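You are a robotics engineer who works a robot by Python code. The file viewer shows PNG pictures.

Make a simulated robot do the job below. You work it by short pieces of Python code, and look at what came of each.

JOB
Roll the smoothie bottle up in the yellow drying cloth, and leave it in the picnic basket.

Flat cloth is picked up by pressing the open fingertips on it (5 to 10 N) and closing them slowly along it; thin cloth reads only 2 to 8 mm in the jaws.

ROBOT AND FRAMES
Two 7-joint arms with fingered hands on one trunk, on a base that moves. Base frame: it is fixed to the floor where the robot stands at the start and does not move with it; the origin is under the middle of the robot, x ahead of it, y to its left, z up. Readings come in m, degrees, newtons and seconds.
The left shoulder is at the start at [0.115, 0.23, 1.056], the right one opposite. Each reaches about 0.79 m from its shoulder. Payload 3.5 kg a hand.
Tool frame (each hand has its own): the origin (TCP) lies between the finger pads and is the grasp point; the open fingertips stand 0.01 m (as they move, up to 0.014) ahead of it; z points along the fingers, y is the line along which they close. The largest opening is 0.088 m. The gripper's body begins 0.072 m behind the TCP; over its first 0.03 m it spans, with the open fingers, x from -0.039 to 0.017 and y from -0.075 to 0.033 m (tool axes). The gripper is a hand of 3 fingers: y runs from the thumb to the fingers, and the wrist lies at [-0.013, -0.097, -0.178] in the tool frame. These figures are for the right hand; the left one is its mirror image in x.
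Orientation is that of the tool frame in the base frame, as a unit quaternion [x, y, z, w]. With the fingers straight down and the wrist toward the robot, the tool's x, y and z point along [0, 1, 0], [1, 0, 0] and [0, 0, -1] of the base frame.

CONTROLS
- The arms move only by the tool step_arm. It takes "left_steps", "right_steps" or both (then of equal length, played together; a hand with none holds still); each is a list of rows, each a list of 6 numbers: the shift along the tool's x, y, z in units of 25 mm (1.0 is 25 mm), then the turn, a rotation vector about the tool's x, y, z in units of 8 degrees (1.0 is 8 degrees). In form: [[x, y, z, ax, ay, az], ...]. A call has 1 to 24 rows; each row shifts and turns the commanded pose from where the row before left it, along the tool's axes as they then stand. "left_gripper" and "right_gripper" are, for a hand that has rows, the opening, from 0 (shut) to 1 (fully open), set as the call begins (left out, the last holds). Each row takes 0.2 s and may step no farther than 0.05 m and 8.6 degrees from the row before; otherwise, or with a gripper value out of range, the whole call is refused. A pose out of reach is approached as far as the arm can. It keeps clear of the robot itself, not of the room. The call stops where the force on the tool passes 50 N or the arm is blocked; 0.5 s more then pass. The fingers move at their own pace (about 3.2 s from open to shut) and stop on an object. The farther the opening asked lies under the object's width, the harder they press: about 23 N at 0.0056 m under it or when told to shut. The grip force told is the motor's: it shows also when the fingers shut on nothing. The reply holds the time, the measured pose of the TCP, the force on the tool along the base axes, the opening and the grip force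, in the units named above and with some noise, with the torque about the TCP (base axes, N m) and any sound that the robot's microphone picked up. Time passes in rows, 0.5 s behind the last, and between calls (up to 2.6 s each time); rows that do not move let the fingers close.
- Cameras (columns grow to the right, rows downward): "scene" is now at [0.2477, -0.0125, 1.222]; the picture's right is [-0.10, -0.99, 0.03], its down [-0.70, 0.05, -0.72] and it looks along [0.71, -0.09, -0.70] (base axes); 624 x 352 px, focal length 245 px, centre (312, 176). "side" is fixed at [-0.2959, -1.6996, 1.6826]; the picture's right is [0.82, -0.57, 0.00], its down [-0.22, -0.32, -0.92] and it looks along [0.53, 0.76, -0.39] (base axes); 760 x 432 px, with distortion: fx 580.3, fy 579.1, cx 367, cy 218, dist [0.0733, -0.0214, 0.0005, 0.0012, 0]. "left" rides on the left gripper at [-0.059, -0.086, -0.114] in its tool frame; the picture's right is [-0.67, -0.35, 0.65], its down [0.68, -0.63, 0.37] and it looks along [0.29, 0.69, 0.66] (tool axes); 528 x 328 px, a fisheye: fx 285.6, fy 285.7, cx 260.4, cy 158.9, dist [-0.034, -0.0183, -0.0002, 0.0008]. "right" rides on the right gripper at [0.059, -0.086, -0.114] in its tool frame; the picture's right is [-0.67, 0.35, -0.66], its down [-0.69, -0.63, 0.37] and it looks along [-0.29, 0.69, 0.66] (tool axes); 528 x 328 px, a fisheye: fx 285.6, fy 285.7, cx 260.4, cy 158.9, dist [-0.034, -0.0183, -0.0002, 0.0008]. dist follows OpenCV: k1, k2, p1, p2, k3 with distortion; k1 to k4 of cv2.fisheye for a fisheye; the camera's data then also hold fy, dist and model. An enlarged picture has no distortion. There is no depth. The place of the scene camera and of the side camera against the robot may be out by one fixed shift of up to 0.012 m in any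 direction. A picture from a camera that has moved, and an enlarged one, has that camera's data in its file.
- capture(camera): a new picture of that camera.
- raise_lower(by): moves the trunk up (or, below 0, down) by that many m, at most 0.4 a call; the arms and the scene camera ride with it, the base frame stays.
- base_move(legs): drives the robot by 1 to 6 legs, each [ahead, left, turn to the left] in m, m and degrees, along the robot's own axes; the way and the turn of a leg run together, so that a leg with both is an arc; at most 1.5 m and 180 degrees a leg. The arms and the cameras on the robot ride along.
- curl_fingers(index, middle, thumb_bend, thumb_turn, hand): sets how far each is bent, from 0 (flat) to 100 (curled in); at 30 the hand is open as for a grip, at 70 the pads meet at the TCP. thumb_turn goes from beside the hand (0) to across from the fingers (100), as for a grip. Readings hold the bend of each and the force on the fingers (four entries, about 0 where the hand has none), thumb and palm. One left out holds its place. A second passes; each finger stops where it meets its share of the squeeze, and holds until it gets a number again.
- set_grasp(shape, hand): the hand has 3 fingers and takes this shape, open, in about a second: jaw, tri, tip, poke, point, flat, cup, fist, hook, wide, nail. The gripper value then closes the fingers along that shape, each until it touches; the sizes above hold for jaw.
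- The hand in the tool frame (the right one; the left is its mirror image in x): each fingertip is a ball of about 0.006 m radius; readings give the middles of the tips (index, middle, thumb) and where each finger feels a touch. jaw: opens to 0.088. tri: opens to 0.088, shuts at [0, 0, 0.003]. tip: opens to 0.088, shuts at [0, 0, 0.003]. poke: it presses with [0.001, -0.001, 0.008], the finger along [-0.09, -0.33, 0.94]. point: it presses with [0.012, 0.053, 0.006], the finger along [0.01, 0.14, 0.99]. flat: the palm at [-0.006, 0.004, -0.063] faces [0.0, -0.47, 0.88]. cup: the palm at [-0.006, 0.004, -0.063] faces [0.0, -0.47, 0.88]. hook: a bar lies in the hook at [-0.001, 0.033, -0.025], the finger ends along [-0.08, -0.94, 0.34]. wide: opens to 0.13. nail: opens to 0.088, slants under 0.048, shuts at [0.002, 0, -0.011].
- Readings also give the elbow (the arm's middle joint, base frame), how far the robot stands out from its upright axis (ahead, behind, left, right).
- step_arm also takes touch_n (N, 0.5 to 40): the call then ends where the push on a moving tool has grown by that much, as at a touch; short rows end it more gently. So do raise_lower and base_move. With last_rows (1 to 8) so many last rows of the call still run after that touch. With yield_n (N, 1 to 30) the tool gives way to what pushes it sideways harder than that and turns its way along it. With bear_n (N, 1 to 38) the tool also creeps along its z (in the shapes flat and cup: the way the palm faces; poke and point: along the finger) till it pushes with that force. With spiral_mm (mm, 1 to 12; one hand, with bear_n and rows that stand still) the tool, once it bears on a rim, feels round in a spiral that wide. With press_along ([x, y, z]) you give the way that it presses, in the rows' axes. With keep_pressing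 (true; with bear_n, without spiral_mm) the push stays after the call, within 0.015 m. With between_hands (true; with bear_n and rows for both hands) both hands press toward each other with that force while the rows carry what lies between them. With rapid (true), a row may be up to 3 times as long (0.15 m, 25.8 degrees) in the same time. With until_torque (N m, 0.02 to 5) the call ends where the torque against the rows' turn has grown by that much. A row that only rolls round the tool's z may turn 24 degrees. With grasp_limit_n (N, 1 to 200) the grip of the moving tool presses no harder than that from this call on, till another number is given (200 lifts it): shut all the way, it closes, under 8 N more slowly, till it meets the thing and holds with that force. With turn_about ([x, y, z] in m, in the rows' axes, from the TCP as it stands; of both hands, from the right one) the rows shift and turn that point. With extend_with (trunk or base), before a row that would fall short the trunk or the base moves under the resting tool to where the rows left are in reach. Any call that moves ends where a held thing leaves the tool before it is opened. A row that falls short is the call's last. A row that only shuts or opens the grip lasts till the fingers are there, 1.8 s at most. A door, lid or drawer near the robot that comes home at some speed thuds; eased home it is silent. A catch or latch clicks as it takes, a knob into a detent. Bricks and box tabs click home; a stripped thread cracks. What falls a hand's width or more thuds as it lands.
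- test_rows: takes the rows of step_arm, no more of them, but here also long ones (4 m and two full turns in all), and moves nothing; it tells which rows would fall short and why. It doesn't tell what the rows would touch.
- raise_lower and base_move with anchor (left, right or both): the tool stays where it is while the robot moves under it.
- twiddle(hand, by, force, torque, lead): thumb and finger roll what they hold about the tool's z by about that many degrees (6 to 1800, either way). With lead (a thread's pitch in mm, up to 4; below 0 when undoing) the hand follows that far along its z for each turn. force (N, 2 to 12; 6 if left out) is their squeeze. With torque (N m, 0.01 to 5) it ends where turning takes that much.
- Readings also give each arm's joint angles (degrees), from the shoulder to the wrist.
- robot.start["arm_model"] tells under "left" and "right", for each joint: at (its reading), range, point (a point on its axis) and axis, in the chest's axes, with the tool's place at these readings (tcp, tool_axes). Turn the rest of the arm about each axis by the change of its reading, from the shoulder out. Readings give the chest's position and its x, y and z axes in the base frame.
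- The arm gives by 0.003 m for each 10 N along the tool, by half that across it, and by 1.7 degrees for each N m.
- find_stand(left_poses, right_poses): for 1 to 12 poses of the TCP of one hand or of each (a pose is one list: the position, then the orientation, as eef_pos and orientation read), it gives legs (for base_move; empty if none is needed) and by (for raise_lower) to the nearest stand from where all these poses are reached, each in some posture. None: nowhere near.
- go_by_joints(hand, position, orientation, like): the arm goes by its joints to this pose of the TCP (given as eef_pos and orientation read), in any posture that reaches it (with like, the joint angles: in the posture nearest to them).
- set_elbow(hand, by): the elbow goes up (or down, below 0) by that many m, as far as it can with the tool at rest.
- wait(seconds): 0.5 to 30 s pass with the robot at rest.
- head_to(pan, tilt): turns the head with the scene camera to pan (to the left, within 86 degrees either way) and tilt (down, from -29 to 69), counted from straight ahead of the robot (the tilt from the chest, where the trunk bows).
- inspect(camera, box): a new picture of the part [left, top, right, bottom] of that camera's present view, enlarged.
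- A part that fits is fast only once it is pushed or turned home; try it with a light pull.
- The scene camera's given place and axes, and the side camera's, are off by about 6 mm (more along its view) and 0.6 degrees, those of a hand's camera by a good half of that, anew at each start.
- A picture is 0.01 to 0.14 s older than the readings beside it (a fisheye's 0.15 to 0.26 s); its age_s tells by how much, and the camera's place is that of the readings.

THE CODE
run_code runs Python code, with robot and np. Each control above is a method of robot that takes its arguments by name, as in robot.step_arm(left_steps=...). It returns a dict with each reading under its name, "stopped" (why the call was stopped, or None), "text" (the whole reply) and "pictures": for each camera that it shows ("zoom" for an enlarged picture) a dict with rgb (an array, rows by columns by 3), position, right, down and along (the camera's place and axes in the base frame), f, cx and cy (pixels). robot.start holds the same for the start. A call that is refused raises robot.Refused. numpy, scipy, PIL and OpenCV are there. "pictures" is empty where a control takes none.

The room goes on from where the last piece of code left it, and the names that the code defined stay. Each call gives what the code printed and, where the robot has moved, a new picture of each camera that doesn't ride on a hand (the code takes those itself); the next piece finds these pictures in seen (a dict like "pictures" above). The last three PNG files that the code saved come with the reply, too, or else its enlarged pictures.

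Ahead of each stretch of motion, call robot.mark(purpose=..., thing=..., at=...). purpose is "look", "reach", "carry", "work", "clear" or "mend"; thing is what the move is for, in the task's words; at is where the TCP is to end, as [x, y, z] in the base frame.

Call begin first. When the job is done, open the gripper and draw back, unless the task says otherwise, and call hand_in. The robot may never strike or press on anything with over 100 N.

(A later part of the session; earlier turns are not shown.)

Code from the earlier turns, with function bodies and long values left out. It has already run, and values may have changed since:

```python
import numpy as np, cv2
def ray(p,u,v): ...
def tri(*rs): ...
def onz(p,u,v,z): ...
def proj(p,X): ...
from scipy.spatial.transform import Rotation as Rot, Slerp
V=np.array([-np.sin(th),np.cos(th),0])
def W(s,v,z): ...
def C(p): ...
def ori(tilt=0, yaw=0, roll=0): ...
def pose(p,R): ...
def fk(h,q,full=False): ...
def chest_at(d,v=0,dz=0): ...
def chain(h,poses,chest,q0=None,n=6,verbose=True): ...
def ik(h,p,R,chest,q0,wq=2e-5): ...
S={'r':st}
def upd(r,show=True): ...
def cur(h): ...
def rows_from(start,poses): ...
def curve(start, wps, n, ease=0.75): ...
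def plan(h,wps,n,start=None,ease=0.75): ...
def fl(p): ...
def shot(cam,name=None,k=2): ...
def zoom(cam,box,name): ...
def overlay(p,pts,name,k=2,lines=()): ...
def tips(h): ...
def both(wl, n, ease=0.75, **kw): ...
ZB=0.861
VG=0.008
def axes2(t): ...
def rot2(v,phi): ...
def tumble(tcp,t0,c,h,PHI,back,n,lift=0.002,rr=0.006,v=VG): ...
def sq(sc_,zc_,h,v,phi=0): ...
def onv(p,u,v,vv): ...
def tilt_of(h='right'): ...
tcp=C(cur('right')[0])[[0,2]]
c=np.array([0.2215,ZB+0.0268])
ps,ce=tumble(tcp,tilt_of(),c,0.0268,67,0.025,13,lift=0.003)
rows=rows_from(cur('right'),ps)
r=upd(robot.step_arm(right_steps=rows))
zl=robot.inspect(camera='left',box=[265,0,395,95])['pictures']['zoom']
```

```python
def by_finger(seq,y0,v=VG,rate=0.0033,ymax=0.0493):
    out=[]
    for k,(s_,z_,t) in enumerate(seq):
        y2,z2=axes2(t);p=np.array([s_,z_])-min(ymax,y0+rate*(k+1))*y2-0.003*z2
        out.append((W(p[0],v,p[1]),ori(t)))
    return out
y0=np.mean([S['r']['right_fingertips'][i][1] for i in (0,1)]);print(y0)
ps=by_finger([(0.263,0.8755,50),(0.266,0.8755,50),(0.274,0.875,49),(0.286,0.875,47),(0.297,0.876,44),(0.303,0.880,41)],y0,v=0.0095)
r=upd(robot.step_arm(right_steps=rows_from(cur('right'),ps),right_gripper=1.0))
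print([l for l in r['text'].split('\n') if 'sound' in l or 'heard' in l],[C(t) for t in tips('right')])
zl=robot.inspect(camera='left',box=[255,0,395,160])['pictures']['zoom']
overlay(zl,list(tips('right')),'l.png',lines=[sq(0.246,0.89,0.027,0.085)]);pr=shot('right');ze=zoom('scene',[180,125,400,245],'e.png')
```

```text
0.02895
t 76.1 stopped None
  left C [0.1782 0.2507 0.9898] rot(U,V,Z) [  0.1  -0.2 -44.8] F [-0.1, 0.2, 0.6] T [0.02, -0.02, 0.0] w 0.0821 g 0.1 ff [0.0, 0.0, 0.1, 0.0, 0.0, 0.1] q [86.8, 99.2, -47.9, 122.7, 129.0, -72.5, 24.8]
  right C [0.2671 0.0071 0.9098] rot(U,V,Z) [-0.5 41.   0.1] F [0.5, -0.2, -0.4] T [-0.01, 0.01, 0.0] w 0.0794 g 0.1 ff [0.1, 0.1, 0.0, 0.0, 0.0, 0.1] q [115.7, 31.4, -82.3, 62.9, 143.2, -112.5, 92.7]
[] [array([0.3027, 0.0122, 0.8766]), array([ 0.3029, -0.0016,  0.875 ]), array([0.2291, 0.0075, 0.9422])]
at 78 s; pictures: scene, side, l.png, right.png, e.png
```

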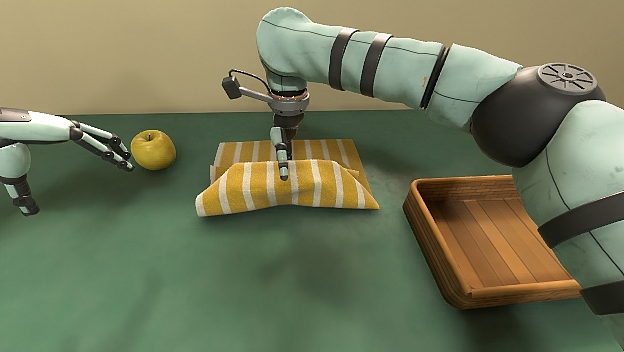

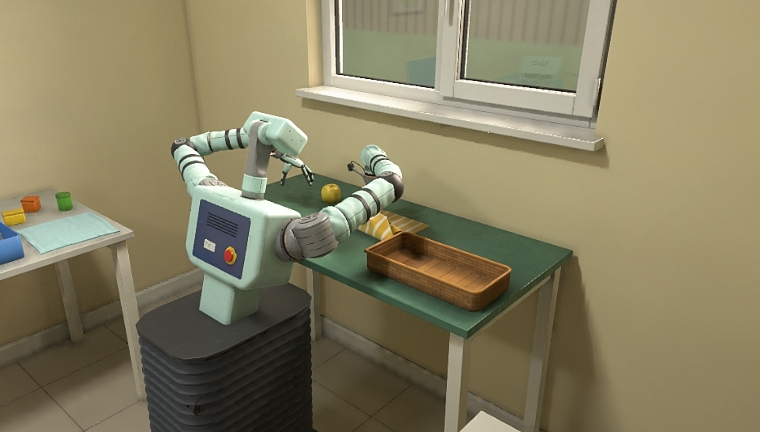

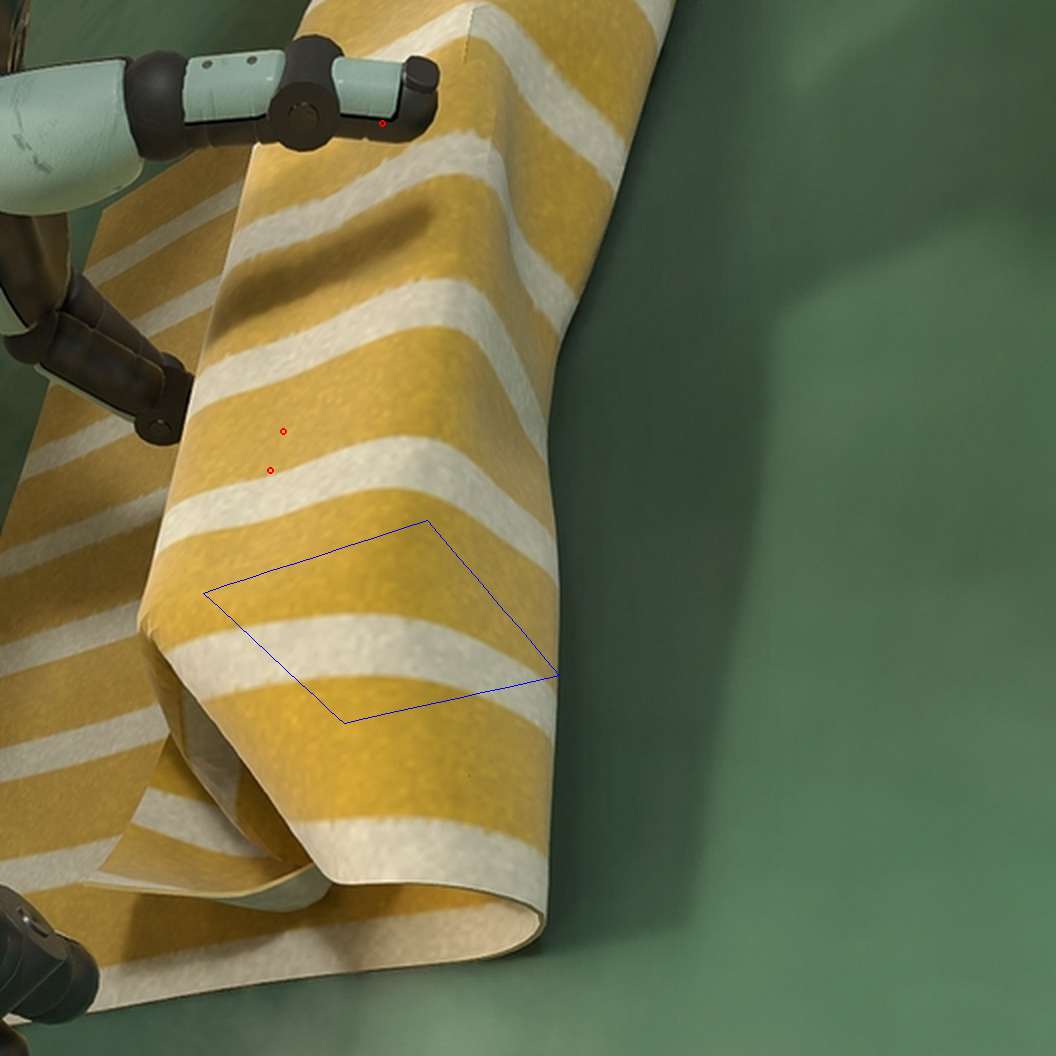

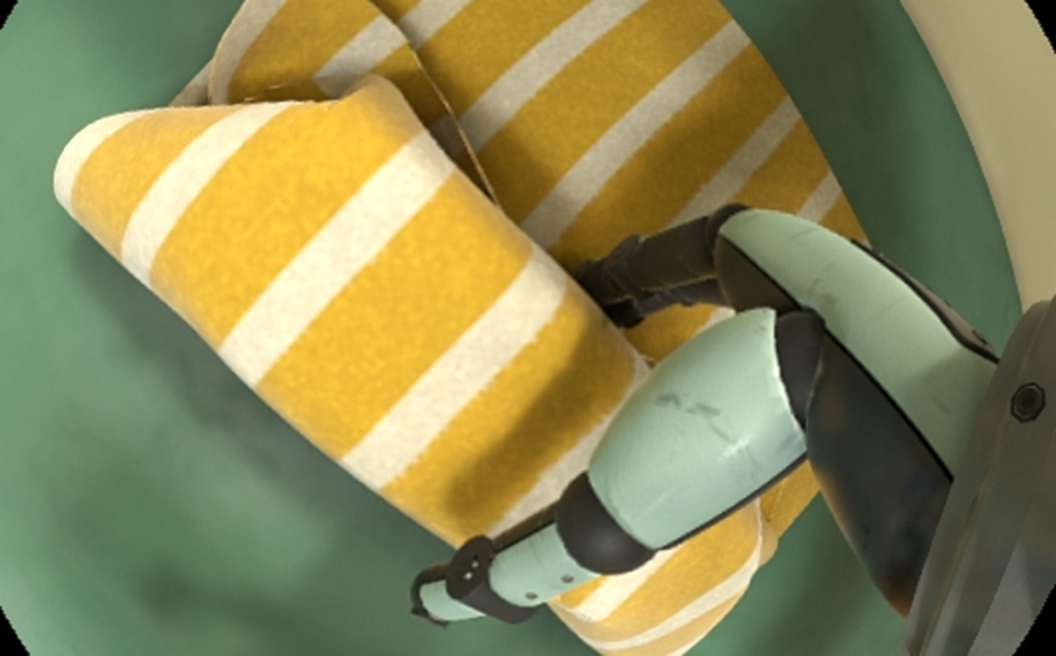

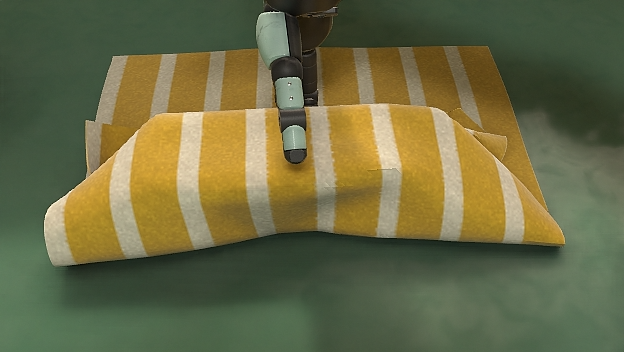

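```python
def prof(p,pts,vv,off=25): return [np.round(onv(p,(a-off)/2,b/2,vv)[[0,2]],3).tolist() for a,b in pts]
print(zl['f'])
print(prof(zl,[(153,557),(200,530),(300,505),(400,487),(470,515),(556,585)],0.078,20))
print(prof(zl,[(189,415),(230,390),(330,350),(430,326),(490,370),(546,458)],0.040,20))
print(prof(zl,[(223,277),(260,250),(360,208),(460,173),(495,210),(560,340)],0.001,20))
print('top far edge',[C(onz(ze,*q,0.925)) for q in [(160,114),(260,109),(410,104)]])
print('far end',[C(onz(ze,*q,0.866)) for q in [(112,56),(230,49),(490,46)]])
print('rear',[C(onz(ze,*q,0.875)) for q in [(60,266),(200,248),(300,232),(400,238),(560,246)]])
```

```text
742.3
[[0.287, 0.926], [0.272, 0.929], [0.248, 0.926], [0.228, 0.922], [0.22, 0.909], [0.215, 0.884]]
[[0.288, 0.926], [0.275, 0.928], [0.249, 0.927], [0.228, 0.922], [0.224, 0.907], [0.225, 0.88]]
[[0.289, 0.926], [0.277, 0.928], [0.251, 0.926], [0.229, 0.923], [0.227, 0.912], [0.231, 0.874]]
top far edge [array([0.2973, 0.0936, 0.925 ]), array([0.2987, 0.0305, 0.925 ]), array([ 0.2983, -0.0674,  0.925 ])]
far end [array([0.4419, 0.1614, 0.866 ]), array([0.4471, 0.0643, 0.866 ]), array([ 0.4407, -0.1606,  0.866 ])]
rear [array([0.2192, 0.1516, 0.875 ]), array([0.2273, 0.0696, 0.875 ]), array([0.2359, 0.0079, 0.875 ]), array([ 0.2268, -0.0551,  0.875 ]), array([ 0.2136, -0.1558,  0.875 ])]
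at 78 s; pictures: none, as the robot has not moved
```

```python
def regrip_wps(sc_,dz=0.0,v=VG):
    d=sc_-0.262
    return by_finger([(0.306+d,0.899+dz,27),(0.308+d,0.909+dz,6),(0.309+d,0.909+dz,-17)],0.0493,v=v)
robot.mark(purpose='work',thing='smoothie bottle, rolled in the yellow drying cloth',at=fl(W(0.265,VG,0.899)))
r=upd(robot.step_arm(right_steps=plan('right',regrip_wps(0.262),10,ease=0.6)))
r=upd(robot.step_arm(right_steps=plan('right',[(W(0.266,VG,0.896),ori(-17))],6),right_gripper=0.45))
print([C(t) for t in tips('right')])
zl=zoom('left',[255,0,395,160],'l.png');pr=shot('right')
```

```text
t 80.3 stopped None
  left C [0.1782 0.2507 0.9897] rot(U,V,Z) [  0.1  -0.2 -44.8] F [-0.1, 0.6, -0.1] T [-0.04, 0.04, 0.02] w 0.0821 g 0.1 ff [0.0, 0.1, 0.0, 0.1, 0.0, 0.0] q [86.7, 99.2, -47.9, 122.7, 129.0, -72.5, 24.7]
  right C [0.2599 0.0073 0.8979] rot(U,V,Z) [  0.1 -16.7   0.1] F [-0.9, -0.6, -0.7] T [0.01, 0.02, -0.01] w 0.0793 g 0.1 ff [0.1, 0.1, 0.0, 0.0, 0.0, 0.0] q [118.7, 42.4, -92.3, 115.9, 77.4, -100.8, 139.7]
t 82.9 stopped None
  left C [0.1783 0.2507 0.9895] rot(U,V,Z) [  0.1  -0.2 -44.8] F [0.1, -1.2, -0.2] T [0.02, 0.02, -0.03] w 0.0821 g 0.1 ff [0.1, 0.0, 0.0, 0.0, 0.0, 0.0] q [86.7, 99.1, -47.9, 122.6, 129.0, -72.5, 24.7]
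  right C [0.2655 0.0086 0.8987] rot(U,V,Z) [ -0.1 -16.5  -0.1] F [2.6, -1.3, 5.2] T [-0.05, 0.04, 0.04] w 0.0474 g 23.0 ff [0.0, 0.1, 0.0, 0.0, 3.9, 0.0] q [118.4, 42.1, -92.1, 114.5, 77.3, -100.1, 138.4]
[array([0.2973, 0.0135, 0.9036]), array([ 0.3009, -0.0004,  0.9059]), array([0.2335, 0.0066, 0.8871])]
at 84 s; pictures: scene, side, l.png, right.png
```

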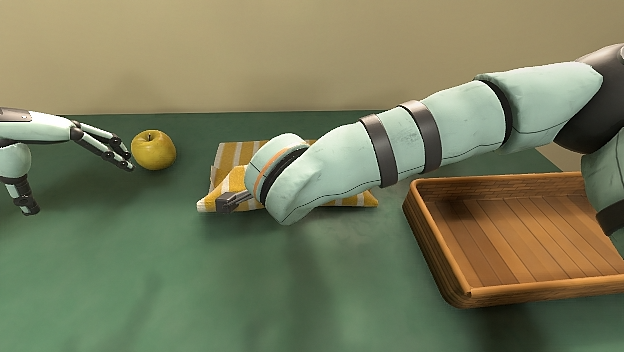

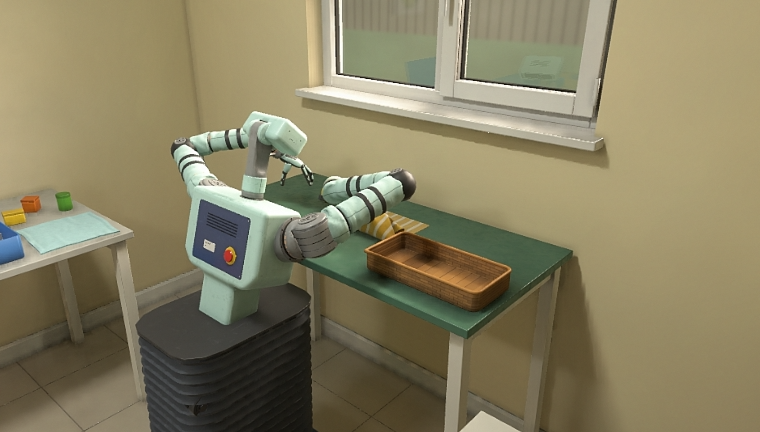

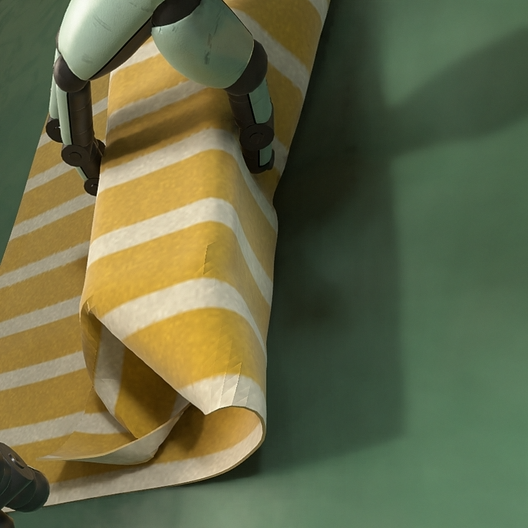

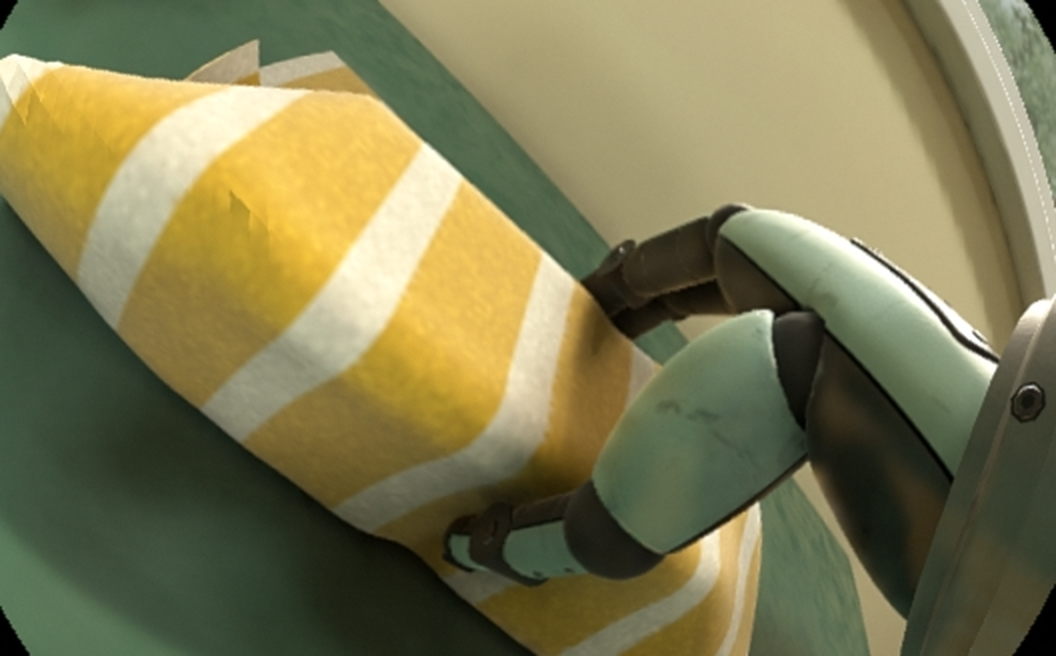

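```python
tcp=C(cur('right')[0])[[0,2]];c=np.array([0.266,0.891])
ps,ce=tumble(tcp,tilt_of(),c,0.028,65,0.045,12,lift=0.007)
robot.mark(purpose='work',thing='smoothie bottle, rolled in the yellow drying cloth',at=fl(ps[-1][0]))
r=upd(robot.step_arm(right_steps=rows_from(cur('right'),ps),grasp_limit_n=16))
print(ce,[C(t) for t in tips('right')])
zl=zoom('left',[255,0,395,160],'l.png');pr=shot('right');ze=zoom('scene',[180,125,400,245],'e.png')
```

```text
t 86.5 stopped None
  left C [0.1785 0.2508 0.9893] rot(U,V,Z) [  0.2  -0.1 -44.8] F [-0.6, -0.3, 0.5] T [-0.02, 0.0, 0.02] w 0.0821 g 0.0 ff [0.0, 0.0, 0.0, 0.1, 0.0, 0.0] q [86.8, 99.2, -47.9, 122.7, 128.9, -72.5, 24.8]
  right C [0.2694 0.0085 0.9072] rot(U,V,Z) [ 0.4 47.7 -0.1] F [1.3, 0.0, 4.8] T [-0.01, -0.07, -0.02] w 0.0494 g 15.3 ff [1.3, 0.2, 0.0, 0.0, 2.1, 0.1] q [115.7, 27.2, -84.2, 52.3, 152.3, -118.0, 89.9]
[0.2604 0.9052] [array([0.2878, 0.0136, 0.8824]), array([ 0.289 , -0.    ,  0.8808]), array([0.2446, 0.0074, 0.9315])]
at 88 s; pictures: scene, side, l.png, right.png, e.png
```

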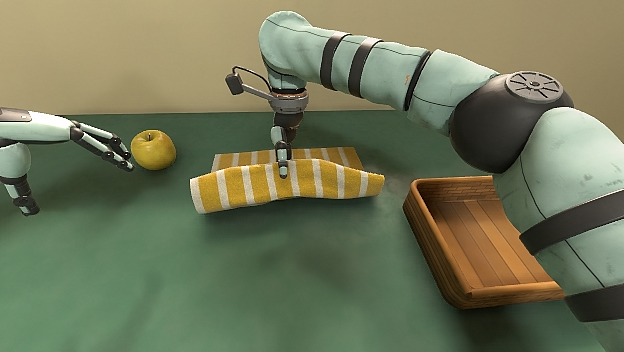

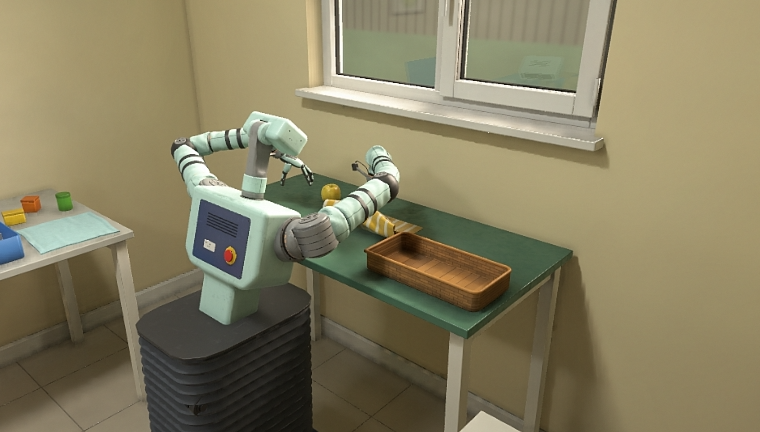

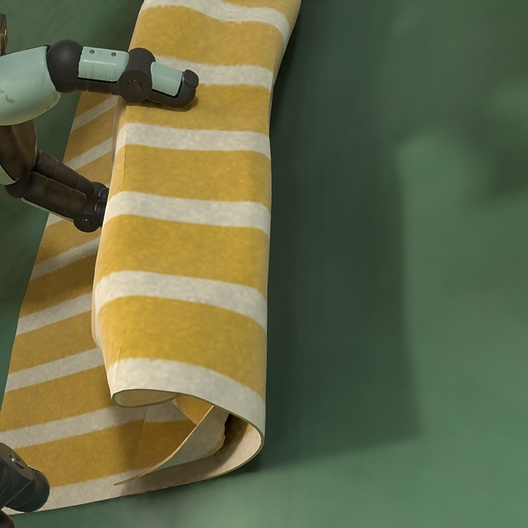

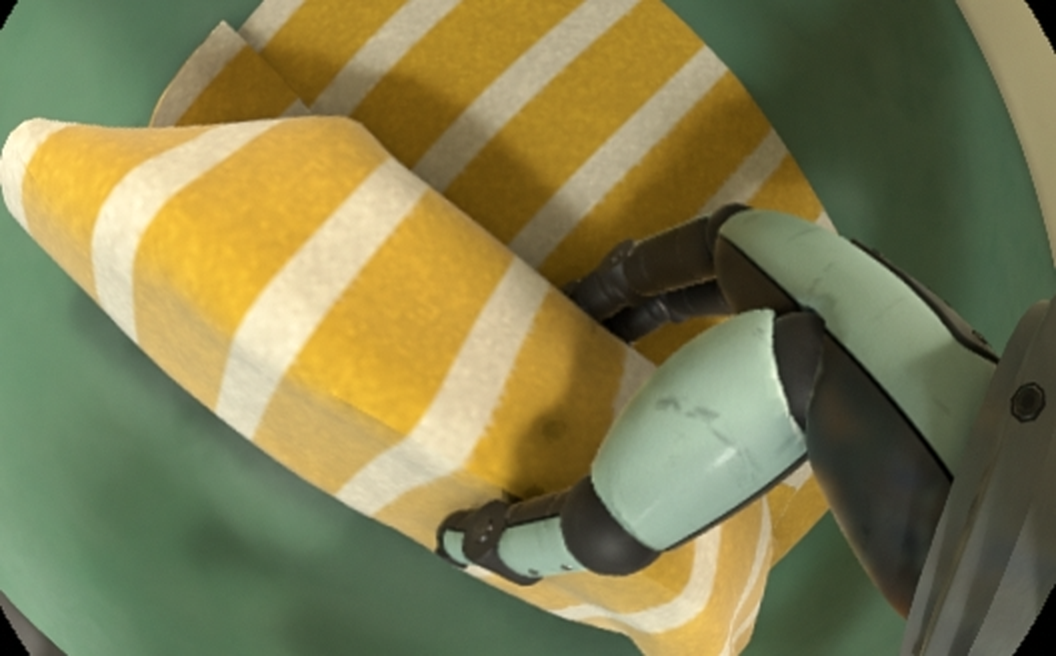

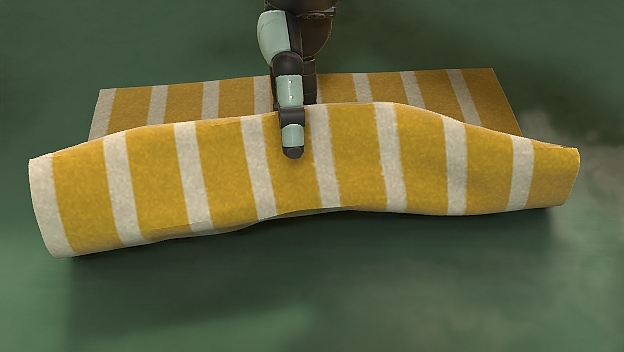

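```python
def release_rows(v=VG,yaw=0):
    T=[C(t) for t in tips('right')];f=(T[0]+T[1])/2;t0=tilt_of()
    y0=np.mean([S['r']['right_fingertips'][i][1] for i in (0,1)])
    zf=min(f[2],0.877)
    seq=[(f[0]+0.001,f[2]-0.3*(f[2]-zf),t0),(f[0]+0.004,f[2]-0.7*(f[2]-zf),t0),(f[0]+0.012,zf,t0-0.5),(f[0]+0.024,zf,t0-2),(f[0]+0.035,zf+0.001,t0-4.5),(f[0]+0.042,zf+0.005,t0-7)]
    ps=by_finger(seq,y0,v=v)
    ps=[(p,Rot.from_rotvec([0,0,np.radians(yaw)])*R) for p,R in ps]
    return rows_from(cur('right'),ps)
r=upd(robot.step_arm(right_steps=release_rows(),right_gripper=1.0))
print([l for l in r['text'].split('\n') if 'sound' in l or 'heard' in l],[C(t) for t in tips('right')])
zl=robot.inspect(camera='left',box=[245,0,385,160])['pictures']['zoom']
overlay(zl,list(tips('right')),'l.png',lines=[sq(0.287,0.891,0.027,0.085)]);pr=shot('right');ze=zoom('scene',[180,125,400,245],'e.png')
```

```text
t 91.9 stopped None
  left C [0.1782 0.2506 0.9897] rot(U,V,Z) [  0.1  -0.2 -44.8] F [-0.3, 1.1, -0.8] T [-0.01, 0.0, -0.02] w 0.0821 g 0.2 ff [0.1, 0.0, 0.1, 0.0, 0.0, 0.1] q [86.8, 99.2, -47.9, 122.8, 129.0, -72.5, 24.8]
  right C [0.2926 0.0088 0.9152] rot(U,V,Z) [-0.1 40.9  0.1] F [0.1, -0.8, -0.6] T [0.02, -0.01, 0.01] w 0.0811 g 0.0 ff [0.0, 0.1, 0.0, 0.1, 0.1, 0.1] q [116.9, 26.4, -83.6, 49.9, 145.2, -114.7, 86.4]
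[] [array([0.328 , 0.0142, 0.8805]), array([ 0.3284, -0.0003,  0.8797]), array([0.2543, 0.009 , 0.947 ])]
at 93 s; pictures: scene, side, l.png, right.png, e.png
```

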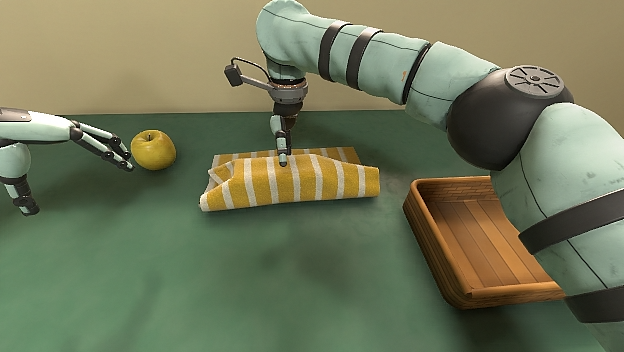

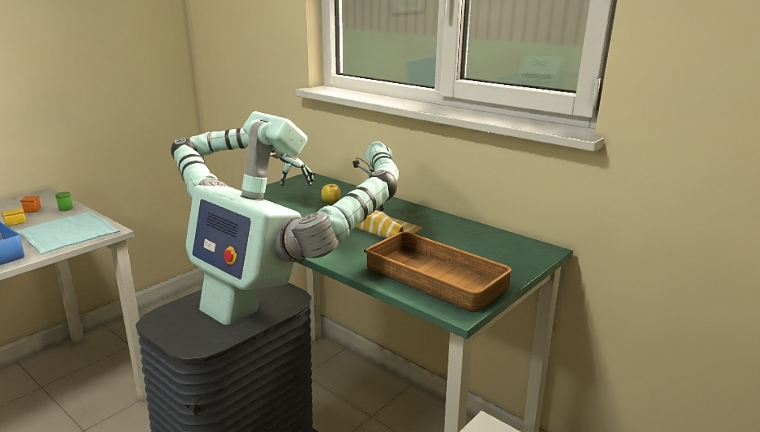

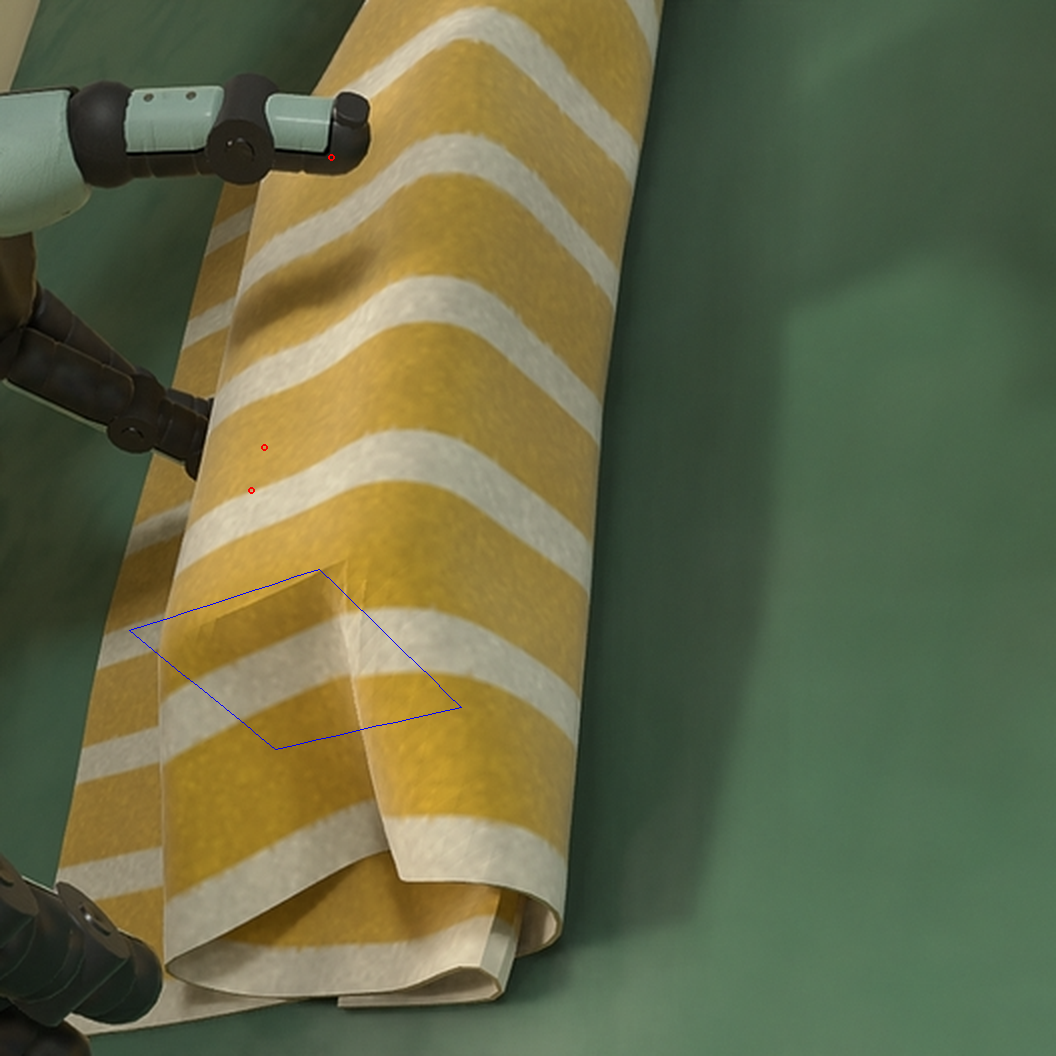

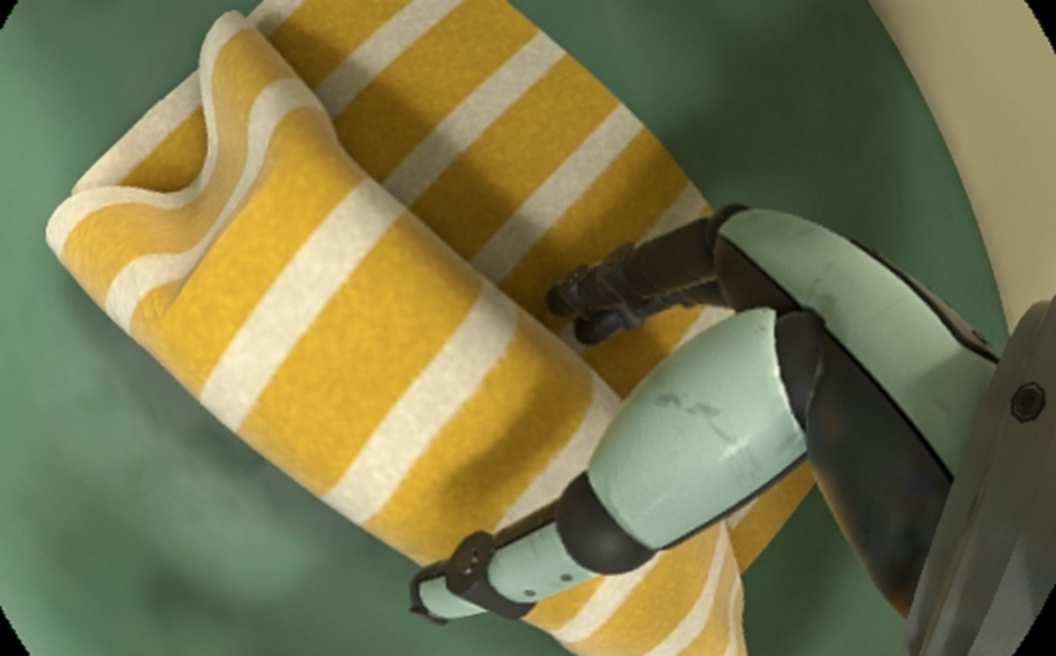

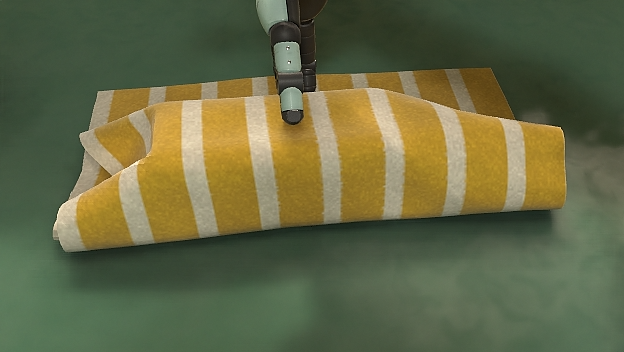

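```python
print(prof(zl,[(174,580),(220,545),(300,510),(390,481),(470,500),(590,595)],0.078,15))
print(prof(zl,[(208,432),(250,400),(330,365),(420,322),(500,345),(599,445)],0.040,15))
print(prof(zl,[(238,295),(270,268),(360,222),(450,172),(520,205),(615,308)],0.001,15))
print(prof(zl,[(380,95),(470,40),(530,85),(633,192)],-0.039,15))
print('top far edge',[C(onz(ze,*q,0.927)) for q in [(165,102),(260,95),(375,88)]])
print('far end',[C(onz(ze,*q,0.866)) for q in [(98,91),(230,79),(492,68)]])
print('rear',[C(onz(ze,*q,0.875)) for q in [(65,252),(200,237),(300,226),(400,219),(560,208)]])
```

```text
[[0.303, 0.923], [0.285, 0.928], [0.262, 0.929], [0.241, 0.928], [0.23, 0.917], [0.224, 0.882]]
[[0.302, 0.925], [0.287, 0.928], [0.265, 0.928], [0.242, 0.928], [0.231, 0.916], [0.228, 0.883]]
[[0.304, 0.926], [0.292, 0.928], [0.267, 0.928], [0.243, 0.929], [0.235, 0.915], [0.231, 0.881]]
[[0.271, 0.927], [0.247, 0.928], [0.242, 0.912], [0.235, 0.876]]
top far edge [array([0.3067, 0.0913, 0.927 ]), array([0.3105, 0.0307, 0.927 ]), array([ 0.3137, -0.0456,  0.927 ])]
far end [array([0.3961, 0.1643, 0.866 ]), array([0.406 , 0.0621, 0.866 ]), array([ 0.4095, -0.1556,  0.866 ])]
rear [array([0.2297, 0.151 , 0.875 ]), array([0.236 , 0.0704, 0.875 ]), array([0.2408, 0.0078, 0.875 ]), array([ 0.2424, -0.057 ,  0.875 ]), array([ 0.2449, -0.1648,  0.875 ])]
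at 93 s; pictures: none, as the robot has not moved
```

```python
robot.mark(purpose='work',thing='smoothie bottle, rolled in the yellow drying cloth',at=fl(W(0.275,VG,0.898)))
r=upd(robot.step_arm(right_steps=plan('right',regrip_wps(0.272,0.002),10,ease=0.6)),False);print(r['stopped'],r['right_wrist_force'],C(r['right_eef_pos']))
r=upd(robot.step_arm(right_steps=plan('right',[(W(0.275,VG,0.899),ori(-17))],6),right_gripper=0.45))
print([C(t) for t in tips('right')])
zl=zoom('left',[245,0,385,160],'l.png');pr=shot('right')
```

```text
None [0.5, -0.8, 1.5] [0.2715 0.0075 0.8997]
t 98.8 stopped None
  left C [0.1769 0.2504 0.9888] rot(U,V,Z) [  0.3  -0.2 -44.8] F [-0.3, 0.0, -0.1] T [0.0, -0.04, 0.03] w 0.0821 g 0.1 ff [0.1, 0.0, 0.0, 0.1, 0.1, 0.0] q [86.7, 99.1, -47.9, 122.6, 128.9, -72.5, 24.7]
  right C [0.2743 0.0086 0.9003] rot(U,V,Z) [  0.1 -16.9   0.3] F [-9.9, -3.5, 4.1] T [0.05, 0.0, 0.02] w 0.0583 g 15.8 ff [3.7, 0.4, 0.1, 0.1, 3.9, 0.0] q [120.1, 42.4, -94.1, 113.0, 76.1, -96.1, 136.3]
[array([0.3152, 0.0141, 0.9075]), array([ 0.3085, -0.0001,  0.9076]), array([0.242 , 0.0076, 0.8878])]
at 100 s; pictures: scene, side, l.png, right.png
```

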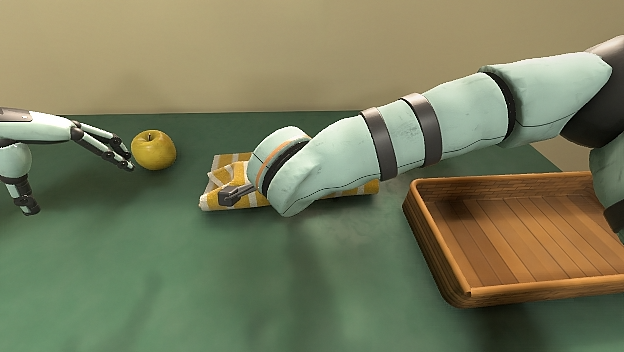

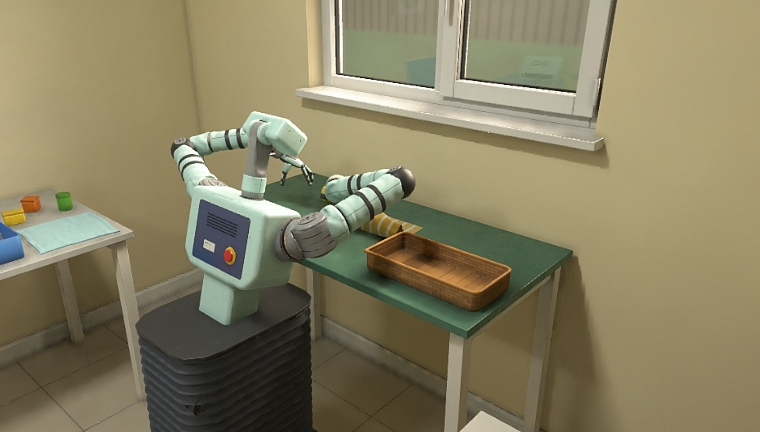

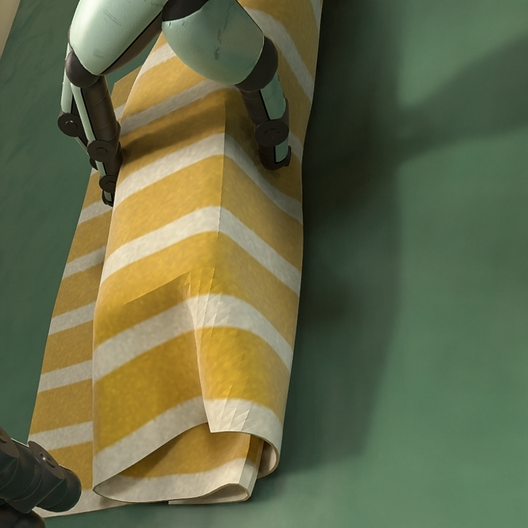

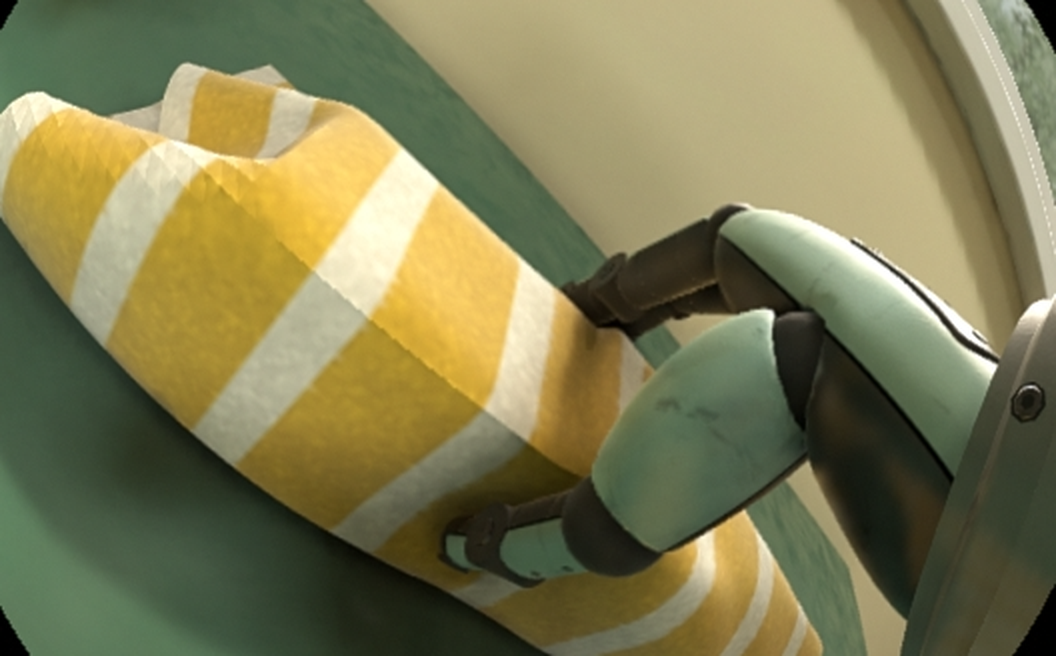

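```python
tcp=C(cur('right')[0])[[0,2]];c=np.array([0.2755,0.893])
ps,ce=tumble(tcp,tilt_of(),c,0.028,66,0.05,12,lift=0.005,rr=0.002)
robot.mark(purpose='work',thing='smoothie bottle, rolled in the yellow drying cloth',at=fl(ps[-1][0]))
r=upd(robot.step_arm(right_steps=rows_from(cur('right'),ps)))
print(ce,[C(t) for t in tips('right')])
zl=zoom('left',[245,0,385,160],'l.png');pr=shot('right');ze=zoom('scene',[180,125,400,245],'e.png')
```

```text
t 102.7 stopped None
  left C [0.1773 0.2504 0.9885] rot(U,V,Z) [  0.1  -0.2 -44.8] F [-0.8, -0.2, -0.6] T [0.0, -0.02, -0.04] w 0.0821 g 0.0 ff [0.0, 0.0, 0.0, 0.1, 0.0, 0.1] q [86.7, 99.2, -47.9, 122.7, 128.9, -72.4, 24.8]
  right C [0.2763 0.0064 0.9111] rot(U,V,Z) [ 0.1 48.9  0.2] F [3.3, 1.8, 8.8] T [0.04, -0.18, 0.0] w 0.0535 g 16.1 ff [0.8, 0.8, 0.0, 0.1, 0.7, 0.0] q [117.0, 24.5, -87.0, 45.3, 156.3, -120.3, 86.7]
[0.267  0.9063] [array([0.2983, 0.011 , 0.8793]), array([ 0.2996, -0.0038,  0.8793]), array([0.2558, 0.0074, 0.9305])]
at 104 s; pictures: scene, side, l.png, right.png, e.png
```

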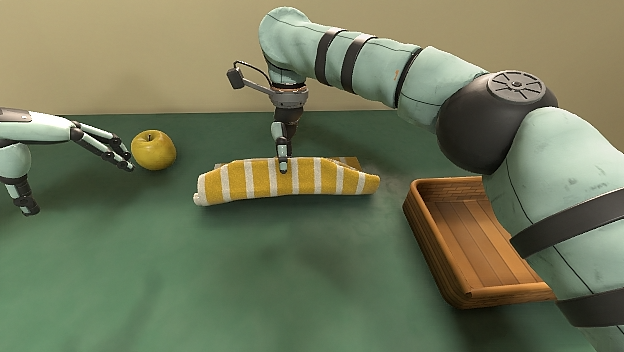

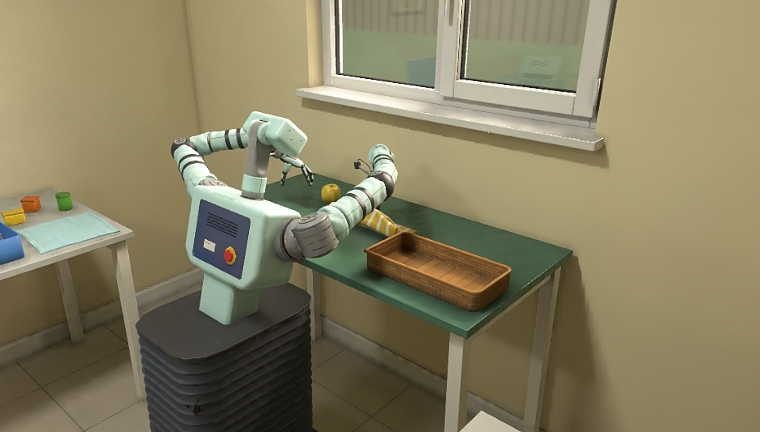

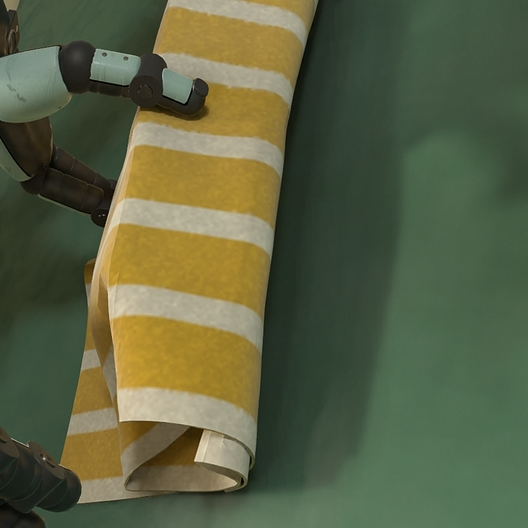

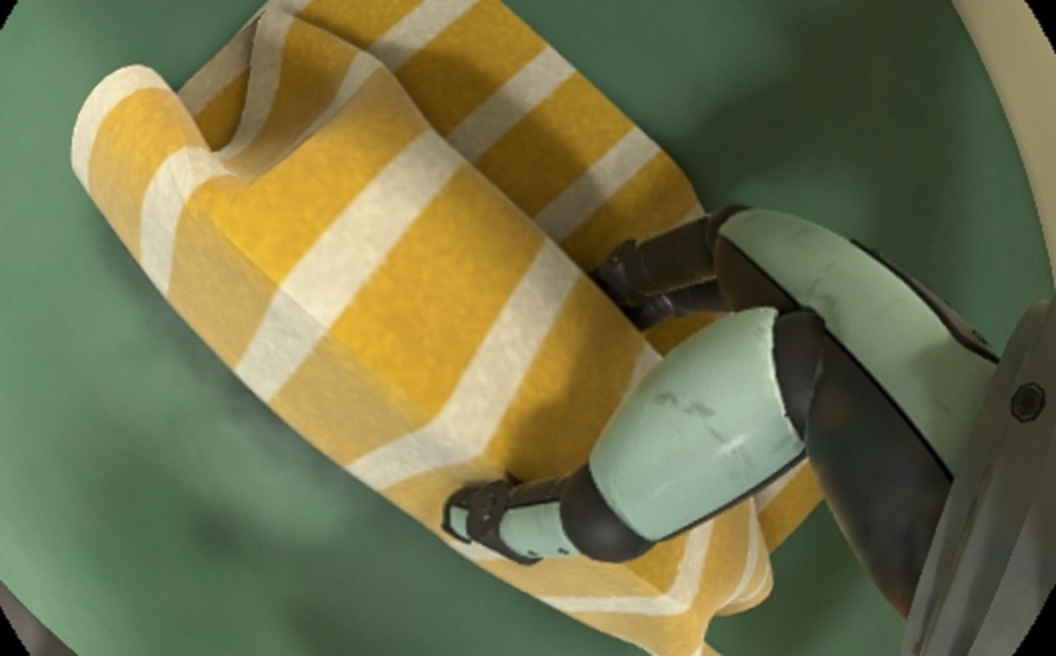

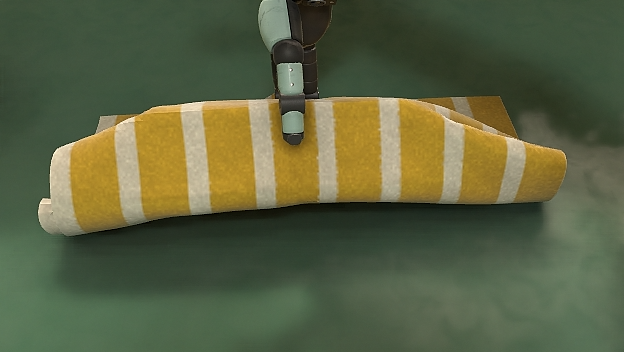

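```python
def release_rows(v=VG,zf=0.880):
    T=[C(t) for t in tips('right')];f=(T[0]+T[1])/2;t0=tilt_of()
    y0=np.mean([S['r']['right_fingertips'][i][1] for i in (0,1)])
    seq=[(f[0]+0.001,f[2]-0.5*(f[2]-zf),t0),(f[0]+0.004,zf,t0),(f[0]+0.012,zf,t0-0.5),(f[0]+0.024,zf-0.001,t0-2),(f[0]+0.034,zf,t0-4.5),(f[0]+0.040,zf+0.004,t0-7)]
    return rows_from(cur('right'),by_finger(seq,y0,v=v))
r=upd(robot.step_arm(right_steps=release_rows(v=0.007),right_gripper=1.0))
print([l for l in r['text'].split('\n') if 'sound' in l or 'heard' in l],[C(t) for t in tips('right')])
zl=robot.inspect(camera='left',box=[245,0,385,160])['pictures']['zoom']
overlay(zl,list(tips('right')),'l.png',lines=[sq(0.287,0.891,0.027,0.085)]);pr=shot('right');ze=zoom('scene',[180,125,400,245],'e.png')
```

```text
t 108.0 stopped None
  left C [0.1774 0.2504 0.9887] rot(U,V,Z) [  0.1  -0.2 -44.8] F [0.2, 0.0, -0.1] T [0.0, -0.01, -0.01] w 0.0821 g 0.1 ff [0.0, 0.1, 0.0, 0.0, 0.1, 0.0] q [86.6, 99.2, -47.9, 122.8, 128.8, -72.3, 24.7]
  right C [0.3025 0.008  0.9172] rot(U,V,Z) [-0.3 42.2 -0.5] F [0.4, -0.5, -0.1] T [0.02, -0.05, 0.02] w 0.0832 g 0.1 ff [0.1, 0.1, 0.0, 0.0, 0.0, 0.0] q [114.6, 22.7, -76.9, 42.3, 142.9, -121.6, 87.2]
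[] [array([0.3374, 0.012 , 0.8823]), array([ 0.337 , -0.0023,  0.881 ]), array([0.2645, 0.0087, 0.9499])]
at 109 s; pictures: scene, side, l.png, right.png, e.png
```

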